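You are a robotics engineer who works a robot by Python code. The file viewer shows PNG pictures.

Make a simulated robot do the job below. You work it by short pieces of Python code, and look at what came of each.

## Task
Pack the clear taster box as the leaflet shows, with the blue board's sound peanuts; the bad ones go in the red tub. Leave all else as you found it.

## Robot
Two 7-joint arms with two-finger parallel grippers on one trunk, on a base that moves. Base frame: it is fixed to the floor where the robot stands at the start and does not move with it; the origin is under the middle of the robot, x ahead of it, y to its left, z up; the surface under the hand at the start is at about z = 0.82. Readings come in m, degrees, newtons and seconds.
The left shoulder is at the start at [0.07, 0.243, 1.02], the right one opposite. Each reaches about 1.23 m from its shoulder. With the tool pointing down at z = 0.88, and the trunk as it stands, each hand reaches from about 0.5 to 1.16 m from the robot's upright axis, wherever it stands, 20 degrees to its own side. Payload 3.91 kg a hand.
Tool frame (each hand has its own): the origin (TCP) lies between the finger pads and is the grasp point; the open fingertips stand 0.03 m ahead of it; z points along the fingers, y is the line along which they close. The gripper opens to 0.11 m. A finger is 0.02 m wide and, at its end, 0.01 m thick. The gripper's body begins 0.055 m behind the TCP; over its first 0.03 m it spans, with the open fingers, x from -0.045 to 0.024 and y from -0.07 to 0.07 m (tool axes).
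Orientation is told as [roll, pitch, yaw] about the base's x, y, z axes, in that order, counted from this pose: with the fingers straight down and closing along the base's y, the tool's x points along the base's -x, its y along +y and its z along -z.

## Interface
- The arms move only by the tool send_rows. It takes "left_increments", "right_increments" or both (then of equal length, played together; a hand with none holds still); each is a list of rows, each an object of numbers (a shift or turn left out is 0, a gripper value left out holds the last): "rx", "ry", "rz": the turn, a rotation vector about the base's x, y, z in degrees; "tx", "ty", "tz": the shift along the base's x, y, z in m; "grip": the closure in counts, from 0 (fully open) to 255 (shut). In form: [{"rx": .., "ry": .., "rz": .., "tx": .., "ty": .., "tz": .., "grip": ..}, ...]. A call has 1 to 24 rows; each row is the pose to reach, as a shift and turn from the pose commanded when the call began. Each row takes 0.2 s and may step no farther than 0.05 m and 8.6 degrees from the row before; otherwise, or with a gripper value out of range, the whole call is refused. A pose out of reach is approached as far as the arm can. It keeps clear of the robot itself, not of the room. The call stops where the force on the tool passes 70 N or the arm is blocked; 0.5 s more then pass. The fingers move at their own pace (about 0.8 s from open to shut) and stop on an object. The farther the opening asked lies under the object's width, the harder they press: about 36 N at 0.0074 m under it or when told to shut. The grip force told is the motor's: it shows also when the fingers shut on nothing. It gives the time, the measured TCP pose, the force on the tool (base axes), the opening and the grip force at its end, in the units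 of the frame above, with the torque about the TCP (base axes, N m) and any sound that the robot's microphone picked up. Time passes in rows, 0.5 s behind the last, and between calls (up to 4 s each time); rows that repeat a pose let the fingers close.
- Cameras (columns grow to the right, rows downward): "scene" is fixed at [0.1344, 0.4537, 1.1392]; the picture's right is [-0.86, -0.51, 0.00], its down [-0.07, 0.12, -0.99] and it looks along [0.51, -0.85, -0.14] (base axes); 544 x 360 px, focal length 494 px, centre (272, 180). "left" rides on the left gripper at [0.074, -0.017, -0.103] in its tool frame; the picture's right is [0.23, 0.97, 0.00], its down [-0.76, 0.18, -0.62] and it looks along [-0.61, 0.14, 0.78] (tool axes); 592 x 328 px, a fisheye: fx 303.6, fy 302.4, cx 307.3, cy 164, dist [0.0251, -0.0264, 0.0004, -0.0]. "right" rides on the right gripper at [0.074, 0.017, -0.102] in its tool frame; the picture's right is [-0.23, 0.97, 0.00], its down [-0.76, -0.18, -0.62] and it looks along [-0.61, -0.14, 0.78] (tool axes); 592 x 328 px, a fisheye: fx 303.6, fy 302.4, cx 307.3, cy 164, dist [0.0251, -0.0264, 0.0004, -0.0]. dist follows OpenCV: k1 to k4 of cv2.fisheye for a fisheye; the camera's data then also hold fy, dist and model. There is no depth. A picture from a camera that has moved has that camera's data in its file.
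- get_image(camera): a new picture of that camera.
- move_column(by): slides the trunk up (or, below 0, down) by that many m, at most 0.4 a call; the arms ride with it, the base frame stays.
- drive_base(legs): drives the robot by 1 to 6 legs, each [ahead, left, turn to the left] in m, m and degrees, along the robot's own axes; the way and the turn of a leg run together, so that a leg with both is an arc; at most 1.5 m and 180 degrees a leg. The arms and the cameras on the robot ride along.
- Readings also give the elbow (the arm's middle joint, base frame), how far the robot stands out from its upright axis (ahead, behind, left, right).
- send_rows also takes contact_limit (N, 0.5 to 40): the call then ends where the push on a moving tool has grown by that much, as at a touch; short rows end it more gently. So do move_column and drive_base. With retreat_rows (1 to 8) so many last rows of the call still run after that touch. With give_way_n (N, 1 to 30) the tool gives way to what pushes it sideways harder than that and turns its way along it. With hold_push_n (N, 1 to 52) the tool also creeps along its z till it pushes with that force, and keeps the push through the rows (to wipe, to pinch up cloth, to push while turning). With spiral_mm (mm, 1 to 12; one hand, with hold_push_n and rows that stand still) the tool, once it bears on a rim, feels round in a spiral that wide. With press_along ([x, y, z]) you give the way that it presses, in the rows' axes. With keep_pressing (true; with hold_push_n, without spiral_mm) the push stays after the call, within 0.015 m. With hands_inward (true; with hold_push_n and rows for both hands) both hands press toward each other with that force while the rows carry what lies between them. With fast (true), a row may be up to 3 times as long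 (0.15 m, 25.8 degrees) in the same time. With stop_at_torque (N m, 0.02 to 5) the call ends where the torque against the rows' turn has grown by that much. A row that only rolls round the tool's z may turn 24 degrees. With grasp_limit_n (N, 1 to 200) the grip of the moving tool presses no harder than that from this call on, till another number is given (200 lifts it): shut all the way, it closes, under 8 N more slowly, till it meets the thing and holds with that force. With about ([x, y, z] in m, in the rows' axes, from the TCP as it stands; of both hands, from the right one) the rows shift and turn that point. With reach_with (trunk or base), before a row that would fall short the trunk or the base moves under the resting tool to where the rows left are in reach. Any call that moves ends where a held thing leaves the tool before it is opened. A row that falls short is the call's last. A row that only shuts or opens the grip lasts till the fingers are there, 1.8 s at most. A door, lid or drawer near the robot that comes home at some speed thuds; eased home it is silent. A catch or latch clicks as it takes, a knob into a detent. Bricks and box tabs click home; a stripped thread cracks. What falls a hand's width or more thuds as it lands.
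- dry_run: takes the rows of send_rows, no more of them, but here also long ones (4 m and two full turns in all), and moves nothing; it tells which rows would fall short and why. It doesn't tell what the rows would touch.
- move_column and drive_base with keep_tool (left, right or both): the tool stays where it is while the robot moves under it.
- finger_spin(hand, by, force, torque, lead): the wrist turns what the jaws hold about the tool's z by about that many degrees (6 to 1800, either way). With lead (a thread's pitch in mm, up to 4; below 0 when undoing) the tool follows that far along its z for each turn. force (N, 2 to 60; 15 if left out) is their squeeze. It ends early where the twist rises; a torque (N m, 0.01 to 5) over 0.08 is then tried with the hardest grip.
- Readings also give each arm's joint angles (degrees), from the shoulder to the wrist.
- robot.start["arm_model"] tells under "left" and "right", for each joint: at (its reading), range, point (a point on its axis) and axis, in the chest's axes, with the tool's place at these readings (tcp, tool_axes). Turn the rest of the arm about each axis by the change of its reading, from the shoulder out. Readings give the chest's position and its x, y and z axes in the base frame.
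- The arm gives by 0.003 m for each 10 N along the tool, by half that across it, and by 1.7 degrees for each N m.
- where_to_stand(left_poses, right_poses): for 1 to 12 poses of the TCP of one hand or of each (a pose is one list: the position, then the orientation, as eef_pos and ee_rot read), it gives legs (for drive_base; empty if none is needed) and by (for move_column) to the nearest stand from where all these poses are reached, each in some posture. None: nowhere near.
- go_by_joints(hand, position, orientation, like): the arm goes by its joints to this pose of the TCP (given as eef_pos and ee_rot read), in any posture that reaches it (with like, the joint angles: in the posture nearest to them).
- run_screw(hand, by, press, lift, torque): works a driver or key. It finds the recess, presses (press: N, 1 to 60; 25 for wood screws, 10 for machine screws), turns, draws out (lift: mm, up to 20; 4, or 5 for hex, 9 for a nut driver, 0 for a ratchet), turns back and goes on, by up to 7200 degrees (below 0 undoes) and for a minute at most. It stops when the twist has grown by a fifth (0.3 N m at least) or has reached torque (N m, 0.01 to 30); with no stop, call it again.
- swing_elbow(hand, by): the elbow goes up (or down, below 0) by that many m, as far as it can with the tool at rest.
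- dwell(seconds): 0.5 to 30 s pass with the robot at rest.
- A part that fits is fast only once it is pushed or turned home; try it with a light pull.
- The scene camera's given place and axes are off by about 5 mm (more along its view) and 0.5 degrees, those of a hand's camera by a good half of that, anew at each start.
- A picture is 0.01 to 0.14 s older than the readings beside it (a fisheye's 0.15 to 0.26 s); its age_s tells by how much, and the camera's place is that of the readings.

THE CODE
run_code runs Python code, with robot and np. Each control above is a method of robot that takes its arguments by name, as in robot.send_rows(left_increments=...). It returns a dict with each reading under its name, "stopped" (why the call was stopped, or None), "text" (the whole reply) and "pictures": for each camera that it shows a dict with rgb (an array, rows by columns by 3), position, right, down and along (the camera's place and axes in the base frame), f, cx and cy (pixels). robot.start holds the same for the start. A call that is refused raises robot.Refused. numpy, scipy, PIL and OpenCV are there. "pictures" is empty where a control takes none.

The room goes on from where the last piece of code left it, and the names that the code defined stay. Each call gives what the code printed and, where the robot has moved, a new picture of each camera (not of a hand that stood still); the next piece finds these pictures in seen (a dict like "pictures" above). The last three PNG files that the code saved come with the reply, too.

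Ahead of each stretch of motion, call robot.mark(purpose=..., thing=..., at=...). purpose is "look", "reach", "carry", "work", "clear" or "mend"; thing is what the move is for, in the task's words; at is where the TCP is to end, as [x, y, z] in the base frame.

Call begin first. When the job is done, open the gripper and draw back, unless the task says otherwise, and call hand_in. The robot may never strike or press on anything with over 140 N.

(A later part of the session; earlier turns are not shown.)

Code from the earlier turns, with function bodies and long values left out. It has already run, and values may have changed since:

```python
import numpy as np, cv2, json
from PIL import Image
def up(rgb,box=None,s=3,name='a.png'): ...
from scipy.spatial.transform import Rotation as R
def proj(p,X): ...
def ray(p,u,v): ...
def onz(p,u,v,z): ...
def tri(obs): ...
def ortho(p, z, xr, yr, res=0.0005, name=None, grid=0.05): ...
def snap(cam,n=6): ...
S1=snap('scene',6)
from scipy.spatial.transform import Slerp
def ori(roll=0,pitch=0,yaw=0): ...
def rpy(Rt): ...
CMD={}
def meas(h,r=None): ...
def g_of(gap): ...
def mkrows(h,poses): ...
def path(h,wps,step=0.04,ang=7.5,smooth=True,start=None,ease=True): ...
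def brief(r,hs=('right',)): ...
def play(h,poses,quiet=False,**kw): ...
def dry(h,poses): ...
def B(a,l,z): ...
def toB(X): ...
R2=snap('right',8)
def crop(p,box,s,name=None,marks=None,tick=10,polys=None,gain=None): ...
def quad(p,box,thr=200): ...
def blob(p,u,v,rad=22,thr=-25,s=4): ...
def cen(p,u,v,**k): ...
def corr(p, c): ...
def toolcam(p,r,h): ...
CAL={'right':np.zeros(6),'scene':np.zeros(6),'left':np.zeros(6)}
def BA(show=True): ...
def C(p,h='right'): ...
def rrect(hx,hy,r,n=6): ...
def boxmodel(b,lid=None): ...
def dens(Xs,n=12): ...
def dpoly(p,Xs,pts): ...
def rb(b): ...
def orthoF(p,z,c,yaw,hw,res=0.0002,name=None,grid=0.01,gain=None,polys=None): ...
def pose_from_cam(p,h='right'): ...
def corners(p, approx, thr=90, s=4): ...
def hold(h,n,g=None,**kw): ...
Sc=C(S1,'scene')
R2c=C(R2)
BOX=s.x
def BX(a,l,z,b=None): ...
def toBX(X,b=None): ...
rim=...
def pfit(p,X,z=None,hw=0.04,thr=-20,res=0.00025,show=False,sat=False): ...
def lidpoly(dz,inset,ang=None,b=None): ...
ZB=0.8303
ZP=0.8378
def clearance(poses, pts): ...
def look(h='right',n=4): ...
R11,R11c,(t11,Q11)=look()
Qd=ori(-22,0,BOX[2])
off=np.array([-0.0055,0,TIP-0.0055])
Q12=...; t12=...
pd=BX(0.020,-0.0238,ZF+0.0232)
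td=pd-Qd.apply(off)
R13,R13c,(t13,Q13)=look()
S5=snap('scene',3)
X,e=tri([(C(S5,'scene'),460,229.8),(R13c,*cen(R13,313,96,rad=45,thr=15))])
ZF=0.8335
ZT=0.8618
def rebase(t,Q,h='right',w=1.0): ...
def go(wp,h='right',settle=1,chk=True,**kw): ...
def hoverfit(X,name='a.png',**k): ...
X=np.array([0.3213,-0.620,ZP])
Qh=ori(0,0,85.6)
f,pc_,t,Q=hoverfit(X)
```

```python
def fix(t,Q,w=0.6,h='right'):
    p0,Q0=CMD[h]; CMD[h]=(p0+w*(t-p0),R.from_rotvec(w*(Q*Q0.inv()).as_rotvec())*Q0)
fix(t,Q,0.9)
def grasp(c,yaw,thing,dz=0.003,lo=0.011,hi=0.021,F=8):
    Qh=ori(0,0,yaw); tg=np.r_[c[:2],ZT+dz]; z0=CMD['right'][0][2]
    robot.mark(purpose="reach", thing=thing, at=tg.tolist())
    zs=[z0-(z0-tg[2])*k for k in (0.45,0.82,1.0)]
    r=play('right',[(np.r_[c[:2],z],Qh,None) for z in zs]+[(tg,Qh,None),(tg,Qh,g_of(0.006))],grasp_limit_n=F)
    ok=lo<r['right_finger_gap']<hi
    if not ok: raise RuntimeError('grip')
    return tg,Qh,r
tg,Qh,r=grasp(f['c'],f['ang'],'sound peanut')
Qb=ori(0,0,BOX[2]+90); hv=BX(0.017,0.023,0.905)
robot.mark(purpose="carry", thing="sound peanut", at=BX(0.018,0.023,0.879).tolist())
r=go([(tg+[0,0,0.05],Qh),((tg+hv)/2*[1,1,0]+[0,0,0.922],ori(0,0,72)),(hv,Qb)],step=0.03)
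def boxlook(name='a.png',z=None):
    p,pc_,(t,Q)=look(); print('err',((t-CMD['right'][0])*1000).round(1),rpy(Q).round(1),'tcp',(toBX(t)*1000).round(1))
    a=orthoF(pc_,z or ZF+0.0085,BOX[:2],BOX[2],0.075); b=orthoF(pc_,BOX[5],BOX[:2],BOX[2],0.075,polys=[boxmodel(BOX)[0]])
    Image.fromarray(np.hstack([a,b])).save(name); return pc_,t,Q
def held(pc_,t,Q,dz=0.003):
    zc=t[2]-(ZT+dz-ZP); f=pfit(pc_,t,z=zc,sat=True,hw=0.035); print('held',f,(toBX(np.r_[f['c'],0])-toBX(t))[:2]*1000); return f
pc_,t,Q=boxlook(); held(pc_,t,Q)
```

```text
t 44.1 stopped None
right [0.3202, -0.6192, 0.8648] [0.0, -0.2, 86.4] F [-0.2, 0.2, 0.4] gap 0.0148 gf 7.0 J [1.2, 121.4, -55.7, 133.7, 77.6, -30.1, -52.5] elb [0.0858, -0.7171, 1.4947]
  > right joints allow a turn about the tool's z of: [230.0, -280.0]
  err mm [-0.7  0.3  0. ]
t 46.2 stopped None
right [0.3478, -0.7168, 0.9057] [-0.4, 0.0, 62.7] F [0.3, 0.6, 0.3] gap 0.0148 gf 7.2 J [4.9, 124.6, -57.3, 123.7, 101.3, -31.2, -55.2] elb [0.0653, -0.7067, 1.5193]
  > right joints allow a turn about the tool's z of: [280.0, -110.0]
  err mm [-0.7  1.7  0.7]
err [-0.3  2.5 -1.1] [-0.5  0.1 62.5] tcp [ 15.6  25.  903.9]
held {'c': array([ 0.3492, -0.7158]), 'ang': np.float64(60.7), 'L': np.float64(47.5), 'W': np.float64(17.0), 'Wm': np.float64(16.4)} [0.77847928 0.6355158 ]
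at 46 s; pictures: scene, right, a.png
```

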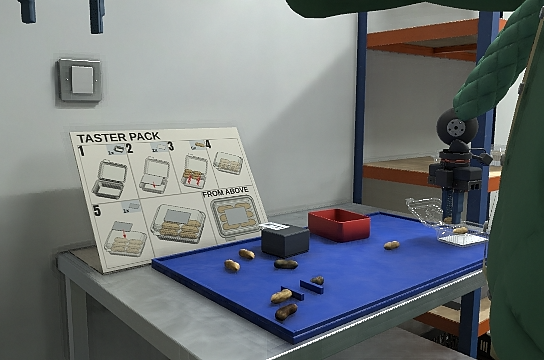

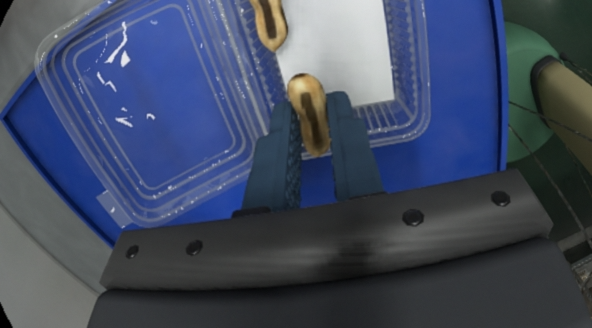

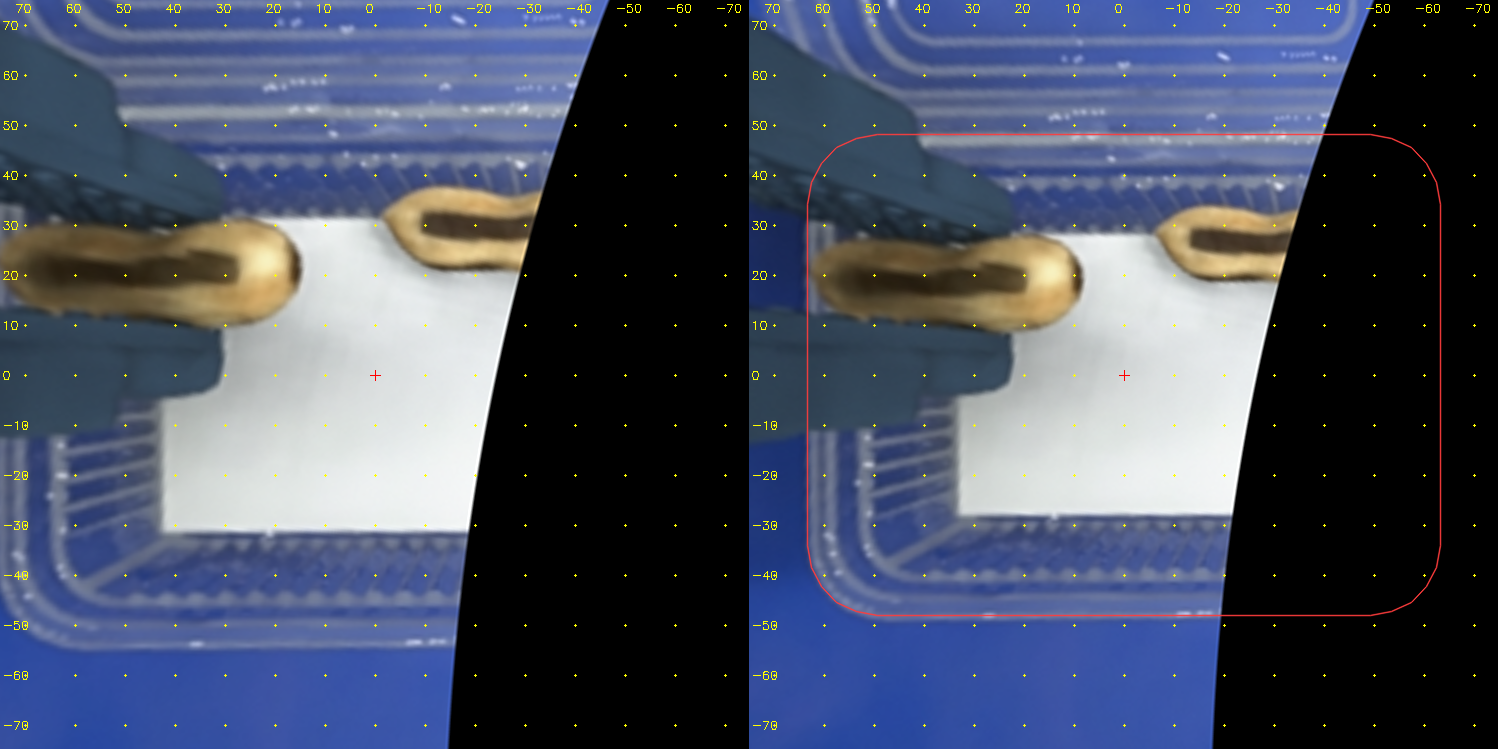

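```python
def place(a,l,h=0.011,shift=0.0,thing='sound peanut',dyaw=0,og=0.0215):
    Qb=ori(0,0,BOX[2]+90+dyaw); z=ZT+ZF-ZB+h; td=BX(a,l,z); z0=CMD['right'][0][2]
    robot.mark(purpose="carry", thing=thing, at=td.tolist())
    r=play('right',[(BX(a,l,z0-(z0-z)*k),Qb,None) for k in (0.4,0.78,0.96,1,1)])
    print('  at',(toBX(meas('right')[0])*1000).round(1))
    robot.mark(purpose="clear", thing=thing, at=BX(a+shift,l,0.91).tolist())
    r=play('right',[(BX(a+shift,l,z),Qb,g_of(og)),(BX(a+shift,l,z),Qb,g_of(og)),(BX(a+shift,l,z+0.010),Qb,None),(BX(a+shift*2,l,z+0.034),Qb,None)],quiet=True)
    if r['stopped']: raise RuntimeError('stop')
    return r
fix(t,Q,0.6)
r=place(0.018,0.023,shift=-0.0015)
pc_,t,Q=boxlook()
fm=pfit(C(R2),np.array([0.4445,-0.576,ZP])); 
fm=pfit(corr(seen['right'],CAL['right']),np.array([0.4445,-0.576,ZP])) if False else fm
```

```text
t 47.3 stopped None
right [0.3504, -0.7185, 0.8766] [0.0, -0.3, 62.8] F [0.7, -0.6, 0.4] gap 0.0148 gf 6.7 J [2.4, 121.8, -56.6, 122.0, 99.4, -30.1, -54.0] elb [0.0786, -0.7169, 1.4985]
  > right joints allow a turn about the tool's z of: [280.0, -120.0]
  err mm [1.  0.4 0.6]
  at [ 18.7  23.8 876.6]
err [ 1.8 -1.7 -2.2] [ 0.2 -0.3 62.4] tcp [ 17.4  22.3 907.8]
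at 49 s; pictures: scene, right, a.png
```

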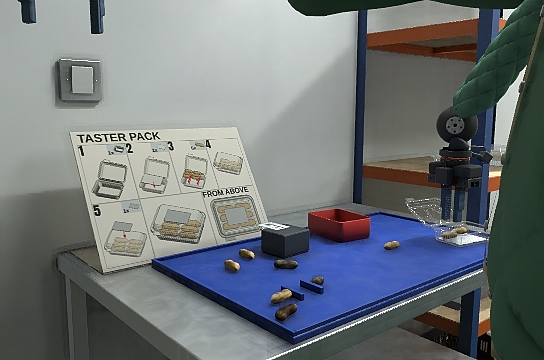

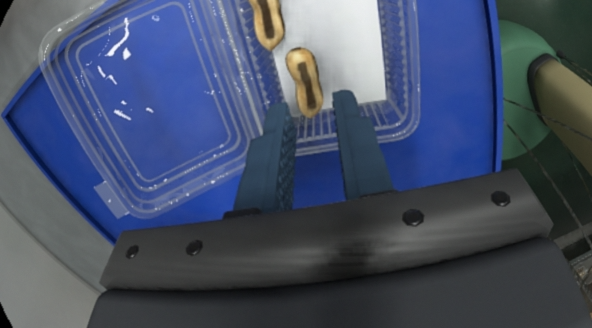

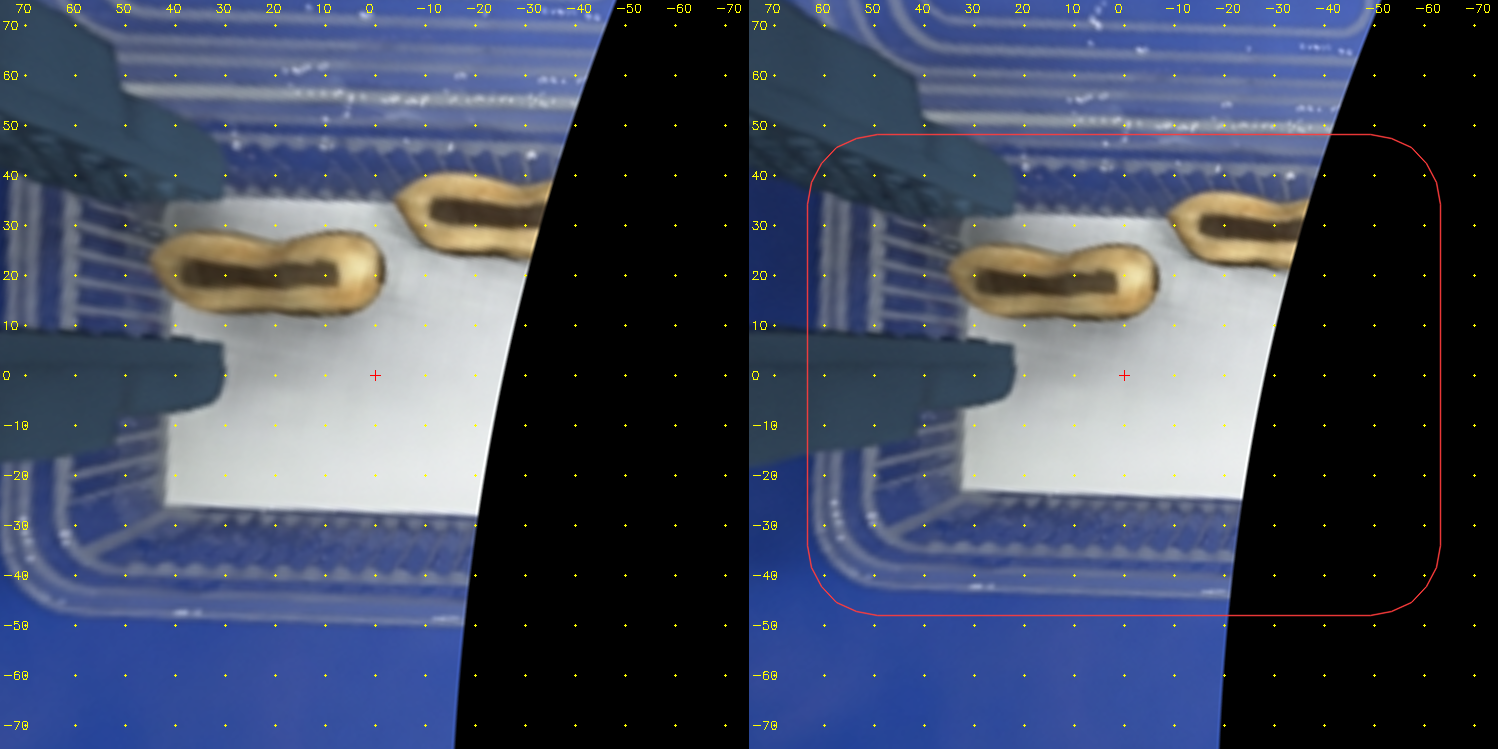

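```python
BOX0=BOX.copy()
def movebox(da,dl,dy):
    global BOX
    c=BX(da,dl,0); BOX=BOX.copy(); BOX[:2]=c[:2]; BOX[2]+=dy
movebox(0.0036,-0.0012,-1.7)
orthoF(pc_,BOX[5],BOX[:2],BOX[2],0.075,polys=[boxmodel(BOX)[0]],name='b.png')
fix(t,Q,0.4)
X=np.array([0.4445,-0.576,ZP])
robot.mark(purpose="reach", thing="sound peanut", at=[X[0],X[1],ZT+0.003])
r=go([(np.array([0.362,-0.67,0.925]),ori(0,0,70),g_of(0.028)),(np.array([0.42,-0.60,0.918]),ori(0,0,84),g_of(0.034)),(np.r_[X[:2],0.893],ori(0,0,88),g_of(0.034))])
f,pc_,t,Q=hoverfit(X)
```

```text
t 50.6 stopped None
right [0.4451, -0.5767, 0.8954] [0.1, 0.2, 88.1] F [-0.1, 0.0, 1.0] gap 0.0338 gf 0.0 J [-7.5, 115.7, -31.3, 129.3, 86.5, -43.9, -52.9] elb [0.1296, -0.7391, 1.4496]
  > right joints allow a turn about the tool's z of: [220.0, -110.0]
  err mm [ 0.6 -0.7  2.4]
err [ 0.7 -0.5  0.1] [-0.   0.2 88. ]
{'c': array([ 0.4441, -0.5765]), 'ang': np.float64(69.8), 'L': np.float64(46.8), 'W': np.float64(17.2), 'Wm': np.float64(16.8)} shift [-0.4 -0.5]
at 51 s; pictures: scene, right, b.png, a.png
```

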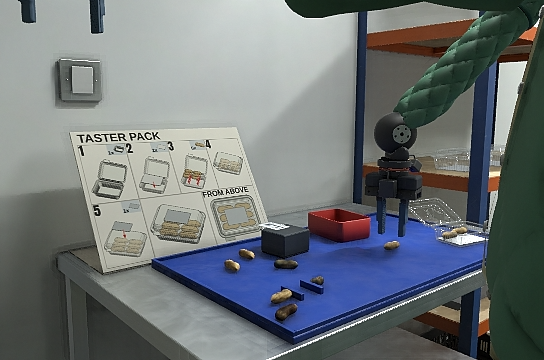

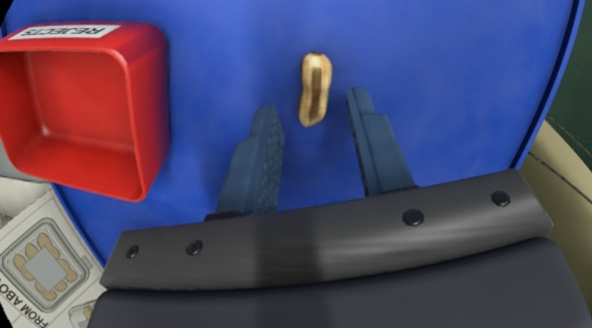

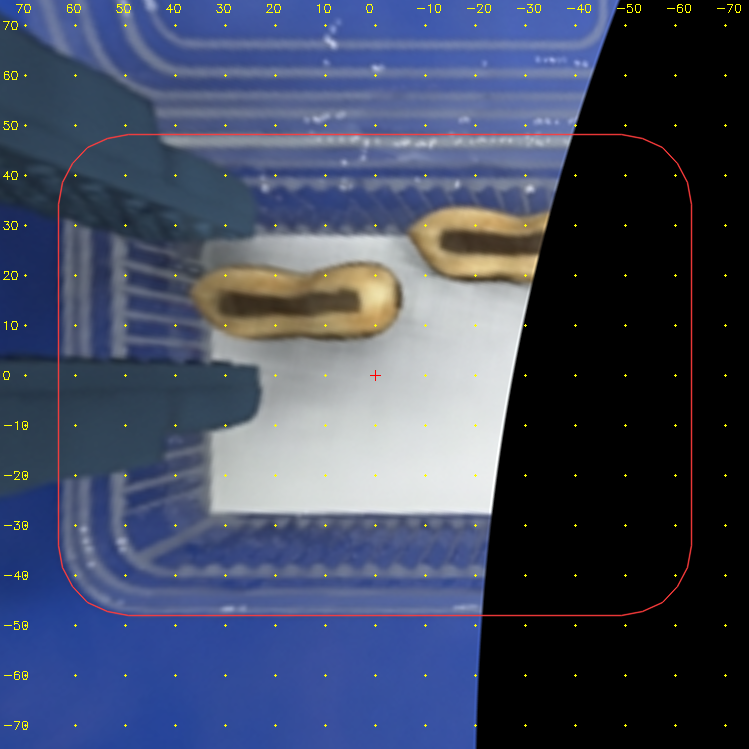

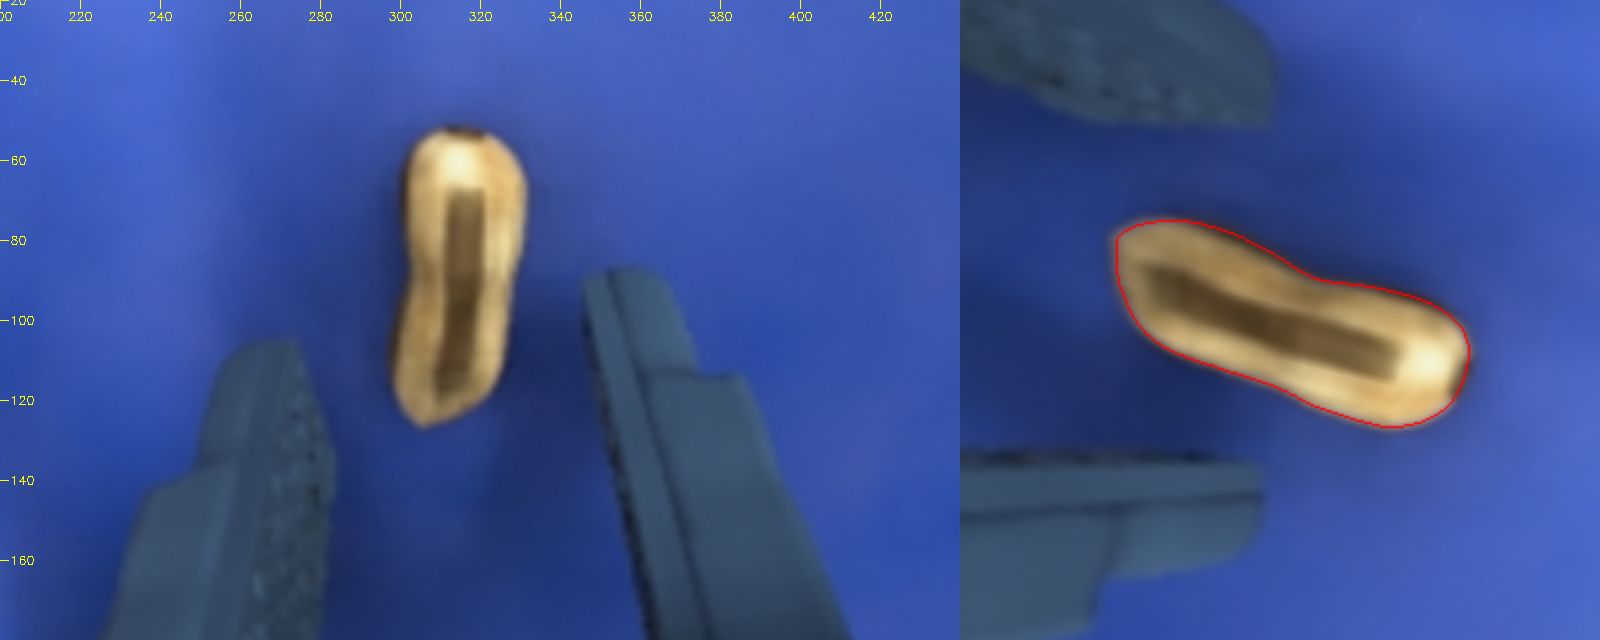

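```python
Rmid=pc_
def grasp(c,yaw,thing,dz=0.003,lo=0.011,hi=0.021,F=8,gap=None):
    Qh=ori(0,0,yaw); tg=np.r_[c[:2],ZT+dz]; p0,Q0=CMD['right']; z0=p0[2]
    n=max(2,int(np.ceil(np.degrees((Qh*Q0.inv()).magnitude())/8.0))); sl=Slerp([0,1],R.concatenate([Q0,Qh]))
    robot.mark(purpose="reach", thing=thing, at=tg.tolist())
    zm=ZT+0.014 if n>2 else tg[2]+0.006
    g=None if gap is None else g_of(gap)
    rows=[(np.r_[p0[:2]+(c[:2]-p0[:2])*min(1,1.3*k/n),z0+(zm-z0)*k/n],sl(k/n),g) for k in range(1,n+1)]
    if n>2: rows.append((tg+[0,0,0.003],Qh,None))
    r=play('right',rows+[(tg,Qh,None),(tg,Qh,None),(tg,Qh,g_of(0.006))],grasp_limit_n=F)
    if not lo<r['right_finger_gap']<hi: raise RuntimeError('grip')
    return tg,Qh,r
fix(t,Q,0.5)
tg,Qh,r=grasp(f['c'],f['ang'],'sound peanut')
Qb=ori(0,0,BOX[2]+90); hv=BX(-0.011,0.023,0.905)
robot.mark(purpose="carry", thing="sound peanut", at=BX(0.0,0.023,0.869).tolist())
r=go([(tg+[-0.008,-0.005,0.05],Qh),(BX(0.0,0.06,0.922),Qb),(hv,Qb)],step=0.036)
pc_,t,Q=boxlook(); fh=held(pc_,t,Q)
```

```text
t 53.5 stopped None
right [0.4422, -0.5765, 0.8662] [0.1, 0.3, 70.1] F [0.1, -0.3, -0.7] gap 0.015 gf 7.1 J [-9.2, 112.2, -30.9, 128.4, 82.4, -45.0, -32.7] elb [0.1313, -0.7498, 1.4177]
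  > right joints allow a turn about the tool's z of: [200.0, -140.0]
  err mm [-1.9  0.   1.4]
t 55.6 stopped None
right [0.3259, -0.7094, 0.9059] [0.0, 0.2, 60.6] F [-0.5, -0.4, -0.8] gap 0.015 gf 6.7 J [6.4, 125.7, -60.1, 125.9, 99.4, -30.1, -52.2] elb [0.0584, -0.7007, 1.5274]
  > right joints allow a turn about the tool's z of: [280.0, -120.0]
  err mm [-1.2 -1.1  0.9]
err [-0.4 -1.2 -0.1] [-0.1  0.2 60.4] tcp [-10.7  21.7 904.9]
held {'c': array([ 0.3271, -0.7098]), 'ang': np.float64(59.2), 'L': np.float64(46.9), 'W': np.float64(16.9), 'Wm': np.float64(16.2)} [ 0.45825678 -0.07478319]
at 56 s; pictures: scene, right, a.png
```

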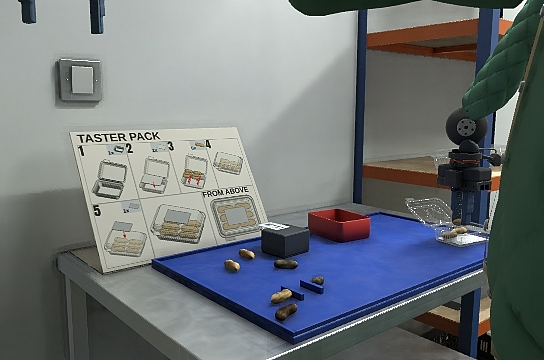

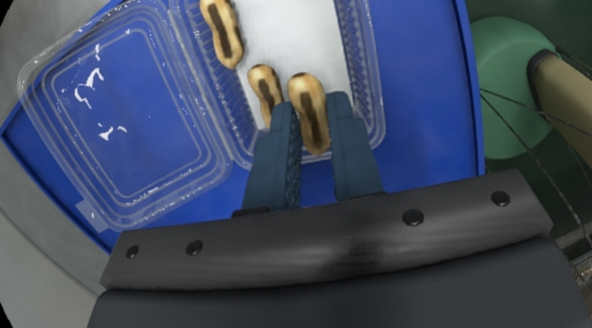

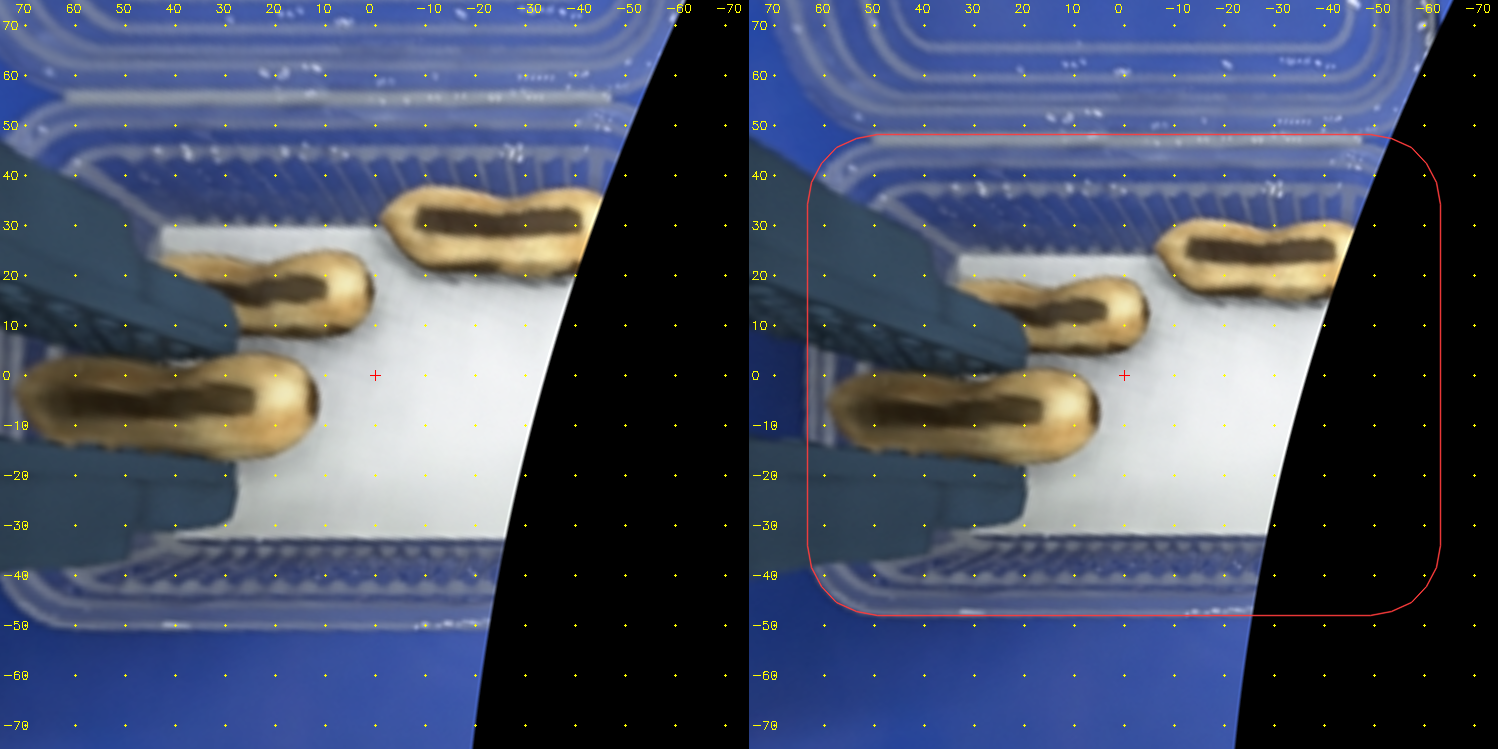

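```python
fix(t,Q,0.5)
z=ZT+ZF-ZB+0.006; l=0.0238; Qb=ori(0,0,BOX[2]+90.5)
robot.mark(purpose="carry", thing="sound peanut", at=BX(0.001,l,z).tolist())
rows=[(BX(-0.0115,l,z+dz),Qb,None) for dz in (0.022,0.009,0.002,0)]+[(BX(a,l,z),Qb,None) for a in (-0.008,-0.003,0.0005,0.001,0.001)]
r=play('right',rows); print((toBX(meas('right')[0])*1000).round(1))
robot.mark(purpose="clear", thing="sound peanut", at=BX(-0.002,l,0.91).tolist())
r=play('right',[(BX(-0.002,l,z),Qb,g_of(0.021)),(BX(-0.002,l,z),Qb,g_of(0.021)),(BX(-0.002,l,z+0.012),Qb,None),(BX(-0.002,l,z+0.04),Qb,None)])
pc_,t,Q=boxlook()
```

```text
t 57.5 stopped None
right [0.3361, -0.7127, 0.8724] [0.1, 0.1, 61.6] F [0.2, -1.0, 0.8] gap 0.015 gf 6.8 J [3.7, 121.8, -58.6, 123.5, 95.9, -29.8, -50.0] elb [0.074, -0.7204, 1.4984]
  > right joints allow a turn about the tool's z of: [280.0, -120.0]
  err mm [-1.9  0.7  1.4]
[ -1.   23.5 872.4]
t 58.9 stopped None
right [0.3341, -0.7116, 0.9123] [0.2, 0.1, 61.6] F [-0.6, -0.1, 0.3] gap 0.021 gf 0.0 J [6.7, 125.7, -59.1, 125.1, 101.7, -31.5, -54.8] elb [0.0547, -0.7011, 1.5284]
  > right joints allow a turn about the tool's z of: [280.0, -120.0]
  err mm [-1.2  0.4  1.3]
err [-0.1 -1.  -0.3] [ 0.2  0.1 61.3] tcp [ -1.6  22.9 910.7]
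at 59 s; pictures: scene, right, a.png
```

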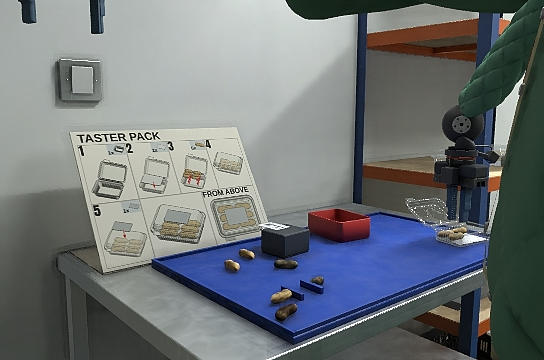

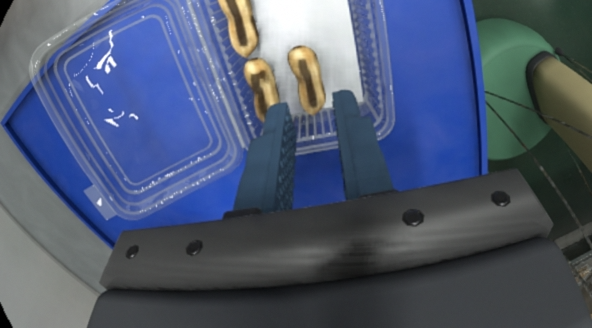

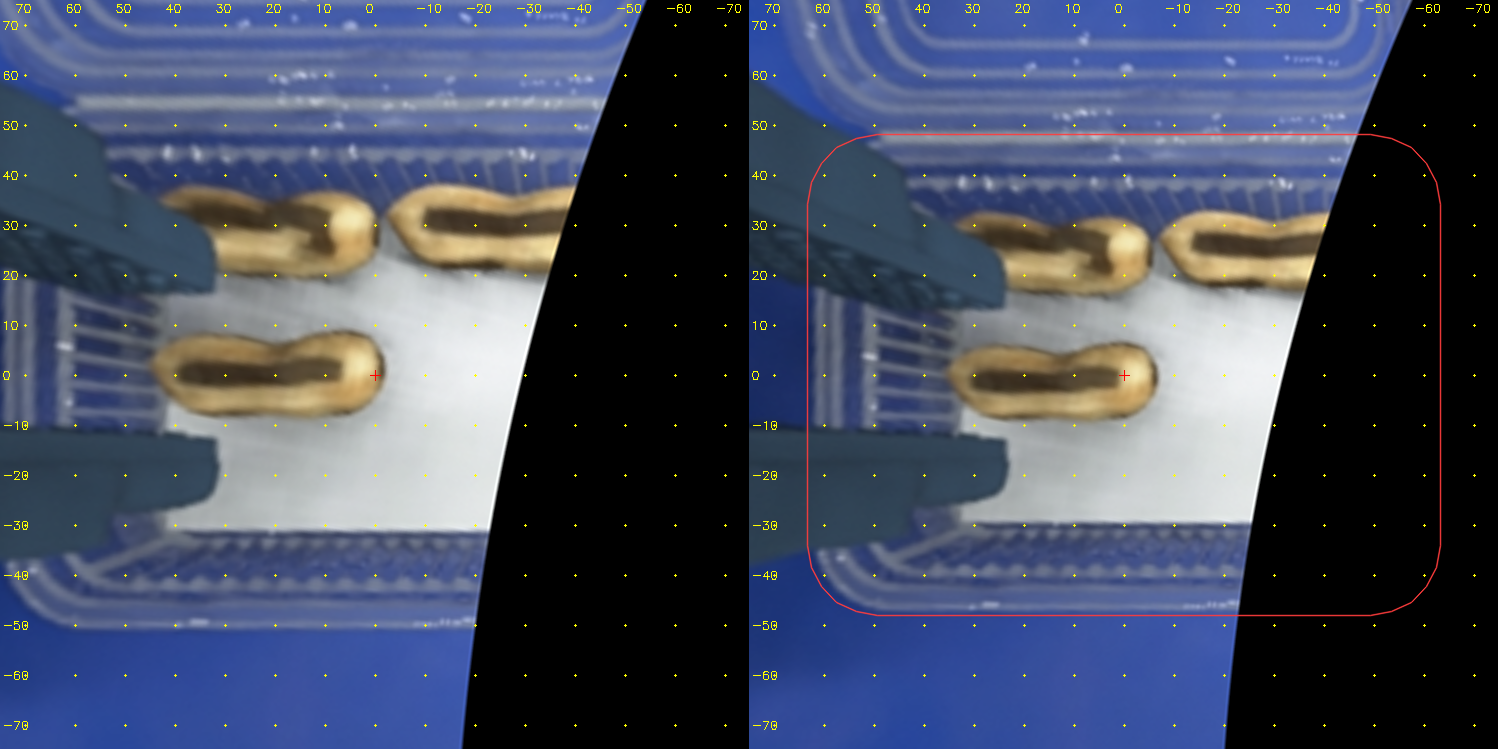

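```python
movebox(0.0005,0,0)
fix(t,Q,0.4)
X=np.array([0.6776,-0.3584,ZP])
robot.mark(purpose="reach", thing="sound peanut", at=[X[0],X[1],ZT+0.003])
r=go([(np.array([0.37,-0.65,0.95]),ori(0,0,50),g_of(0.026)),(np.array([0.63,-0.37,0.952]),ori(0,0,-15),g_of(0.034)),(np.r_[X[:2],0.925],ori(0,0,-22.7),g_of(0.034)),(np.r_[X[:2],0.895],ori(0,0,-22.7),g_of(0.034))],step=0.045,ang=8)
f,pc_,t,Q=hoverfit(X,sat=True)
Rf1=pc_
```

```text
t 62.4 stopped None
right [0.6773, -0.3549, 0.8974] [0.3, -0.1, -22.6] F [-0.5, -0.4, -0.3] gap 0.0342 gf 0.1 J [-53.4, 137.3, 21.4, 115.1, 101.1, -42.7, 74.0] elb [0.4178, -0.6003, 1.4504]
  > right joints allow a turn about the tool's z of: [100.0, -240.0]
  err mm [-0.3  3.5  2.4]
err [-1.8  3.4  1.3] [  0.2  -0.  -22.8]
{'c': array([ 0.6755, -0.3587]), 'ang': np.float64(158.1), 'L': np.float64(46.6), 'W': np.float64(17.3), 'Wm': np.float64(17.0)} shift [-2.1 -0.3]
at 62 s; pictures: scene, right, a.png
```

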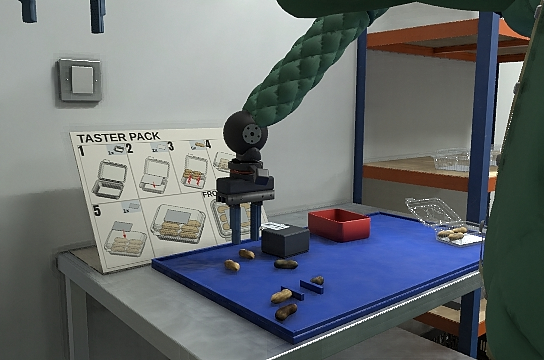

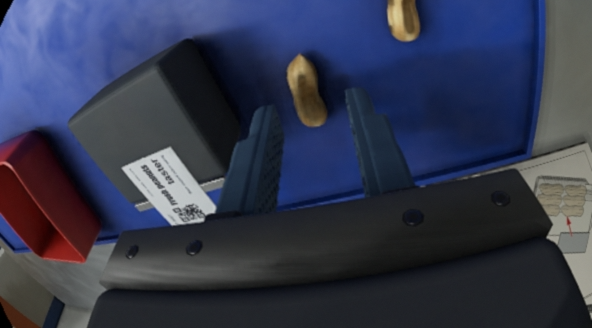

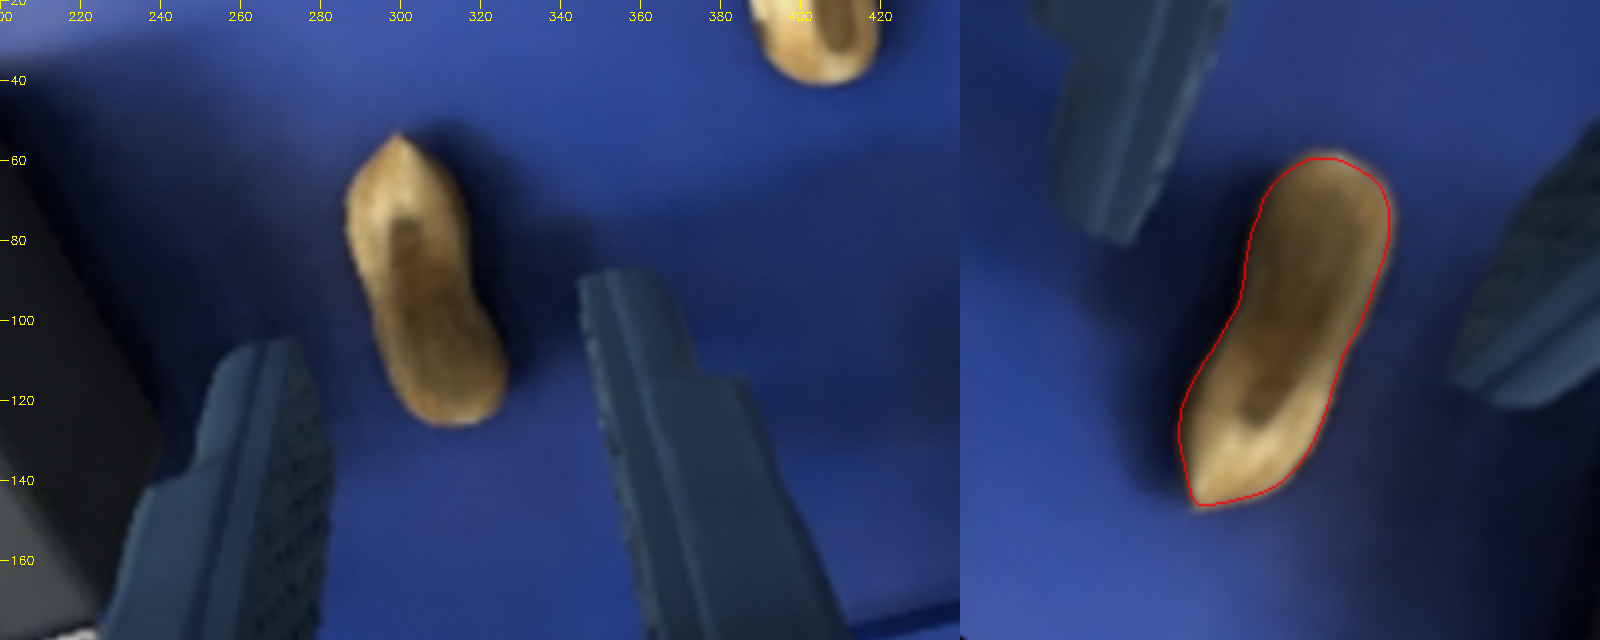

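```python
fix(t,Q,0.7)
tg,Qh,r=grasp(f['c'],f['ang']-180,'sound peanut')
Rf1b=look()[1]
Qb=ori(0,0,BOX[2]+90); hv=BX(0.0,-0.026,0.905)
robot.mark(purpose="carry", thing="sound peanut", at=BX(0.0,-0.026,0.871).tolist())
r=go([(tg+[-0.012,0,0.075],Qh),(np.array([0.60,-0.41,0.952]),ori(0,0,-5)),(BX(0.005,0.02,0.942),ori(0,0,58)),(hv+[0,0,0.018],Qb),(hv,Qb)],step=0.045,ang=8)
pc_,t,Q=boxlook(); fh=held(pc_,t,Q)
up(Rf1b['rgb'],(40,20,300,240),5,'b.png')
```

```text
t 65.0 stopped None
right [0.6773, -0.3593, 0.864] [-0.4, -0.1, -21.7] F [-0.1, 0.1, -0.4] gap 0.0149 gf 6.8 J [-56.6, 138.3, 21.0, 113.8, 98.9, -40.7, 74.6] elb [0.4348, -0.5921, 1.4404]
  > right joints allow a turn about the tool's z of: [100.0, -240.0]
  err mm [ 1.8 -0.6 -0.8]
t 69.0 stopped None
right [0.3127, -0.7592, 0.9065] [0.0, 0.1, 60.6] F [0.4, -0.5, -0.3] gap 0.0149 gf 6.6 J [13.2, 124.3, -66.0, 120.8, 104.3, -33.3, -62.2] elb [0.0193, -0.7055, 1.5124]
  > right joints allow a turn about the tool's z of: [280.0, -110.0]
  err mm [-0.5 -2.6  1.5]
err [-0.5 -3.6 -0.6] [-0.   0.1 60.5] tcp [  1.3 -29.4 904.4]
held {'c': array([ 0.3173, -0.7536]), 'ang': np.float64(59.6), 'L': np.float64(63.5), 'W': np.float64(16.4), 'Wm': np.float64(14.7)} [0.80329867 8.09634903]
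at 69 s; pictures: scene, right, a.png, b.png
```

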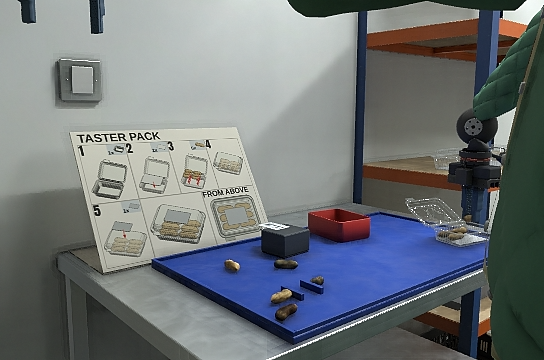

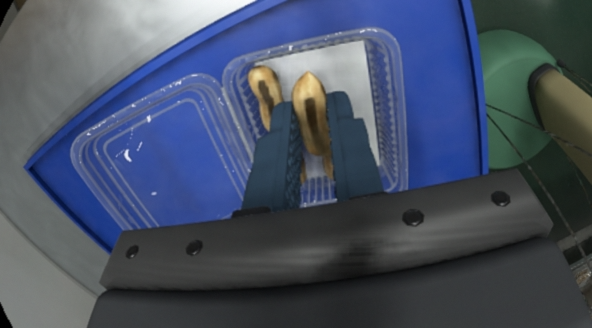

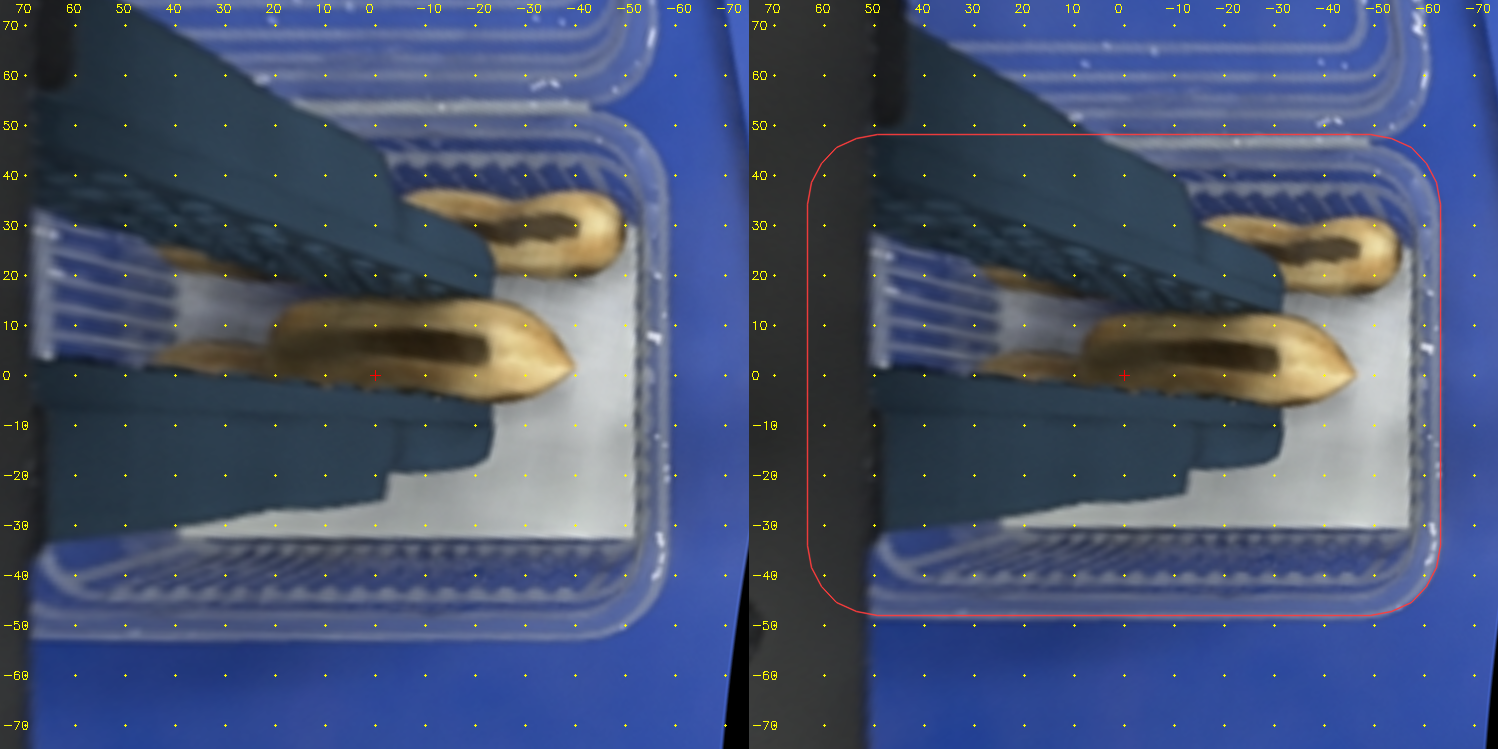

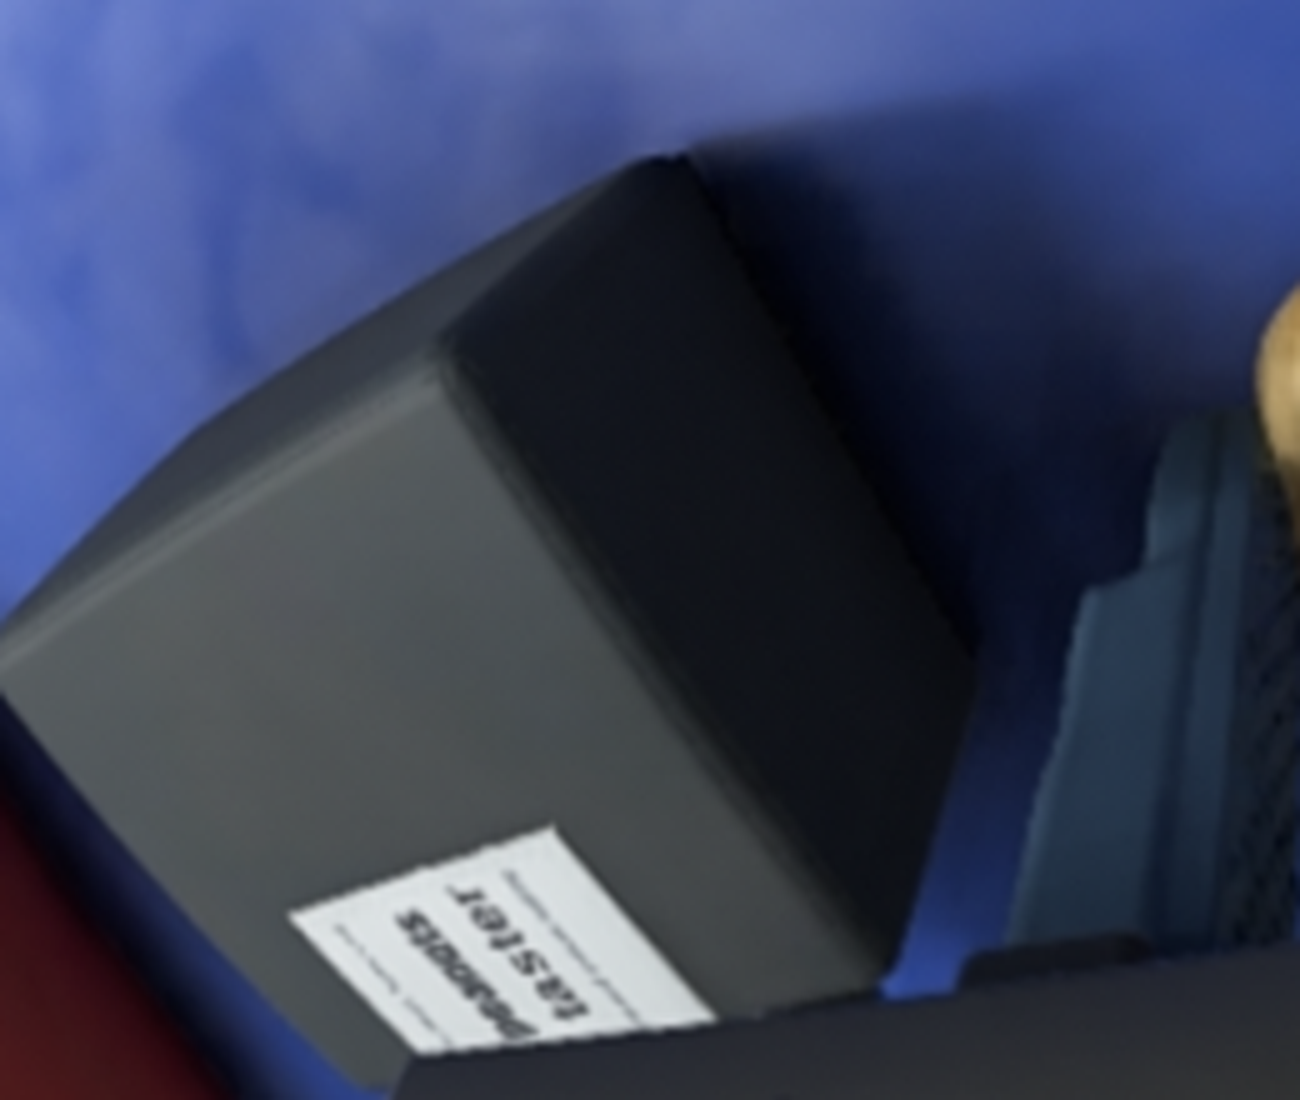

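```python
fix(t,Q,0.9)
r=place(0.0005,-0.026,h=0.0045,shift=-0.003,og=0.021,dyaw=0.3)
pc_,t,Q=boxlook('b.png')
```

```text
t 70.6 stopped None
right [0.3137, -0.7556, 0.8709] [0.0, -0.4, 61.5] F [0.1, 0.6, 0.8] gap 0.0149 gf 6.5 J [11.4, 121.2, -66.2, 119.9, 100.4, -31.3, -59.7] elb [0.0362, -0.7237, 1.4856]
  > right joints allow a turn about the tool's z of: [280.0, -110.0]
  err mm [0.1 1.3 1.4]
  at [ -0.  -24.8 870.9]
err [ 0.6  0.6 -0.7] [ 0.1 -0.2 61.3] tcp [ -5.3 -25.2 902.8]
at 72 s; pictures: scene, right, b.png
```

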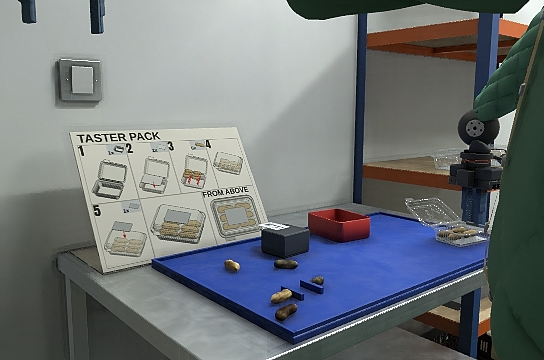

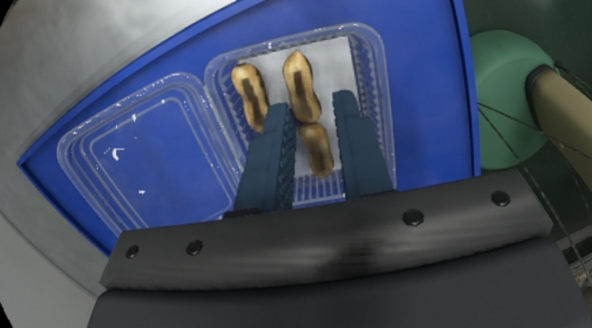

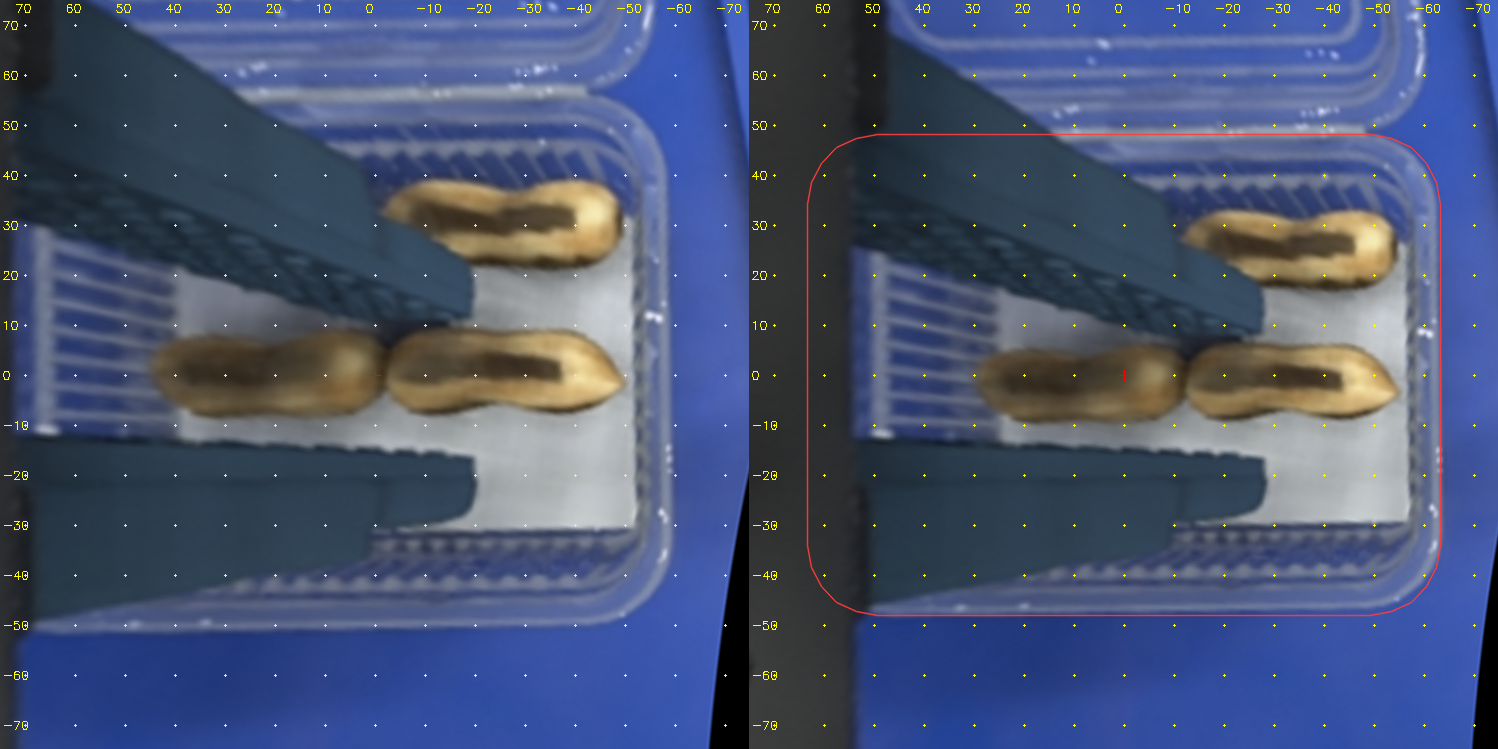

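```python
movebox(0.0005,0,0.7)
X=np.array([0.6595,-0.2842,ZP])
robot.mark(purpose="reach", thing="sound peanut", at=[X[0],X[1],ZT+0.005])
r=go([(np.array([0.335,-0.70,0.95]),ori(0,0,52),g_of(0.026)),(np.array([0.61,-0.32,0.948]),ori(0,0,-20),g_of(0.034)),(np.r_[X[:2],0.92],ori(0,0,-29),g_of(0.034)),(np.r_[X[:2],0.895],ori(0,0,-29),g_of(0.034))],step=0.046,ang=8)
f,pc_,t,Q=hoverfit(X,sat=True)
Rf2=pc_
```

```text
t 76.1 stopped None
right [0.6607, -0.2821, 0.8954] [0.0, -0.1, -28.5] F [-0.1, 0.1, -0.8] gap 0.0343 gf 0.1 J [-57.1, 140.4, 28.0, 118.3, 96.7, -44.8, 90.5] elb [0.4477, -0.5759, 1.4419]
  > right joints allow a turn about the tool's z of: [80.0, -260.0]
  err mm [1.2 2.1 0.4]
err [-0.2  2.2  0.2] [ -0.1  -0.1 -28.6]
{'c': array([ 0.6583, -0.2864]), 'ang': np.float64(152.0), 'L': np.float64(46.6), 'W': np.float64(17.0), 'Wm': np.float64(16.8)} shift [-1.2 -2.2]
at 76 s; pictures: scene, right, a.png
```

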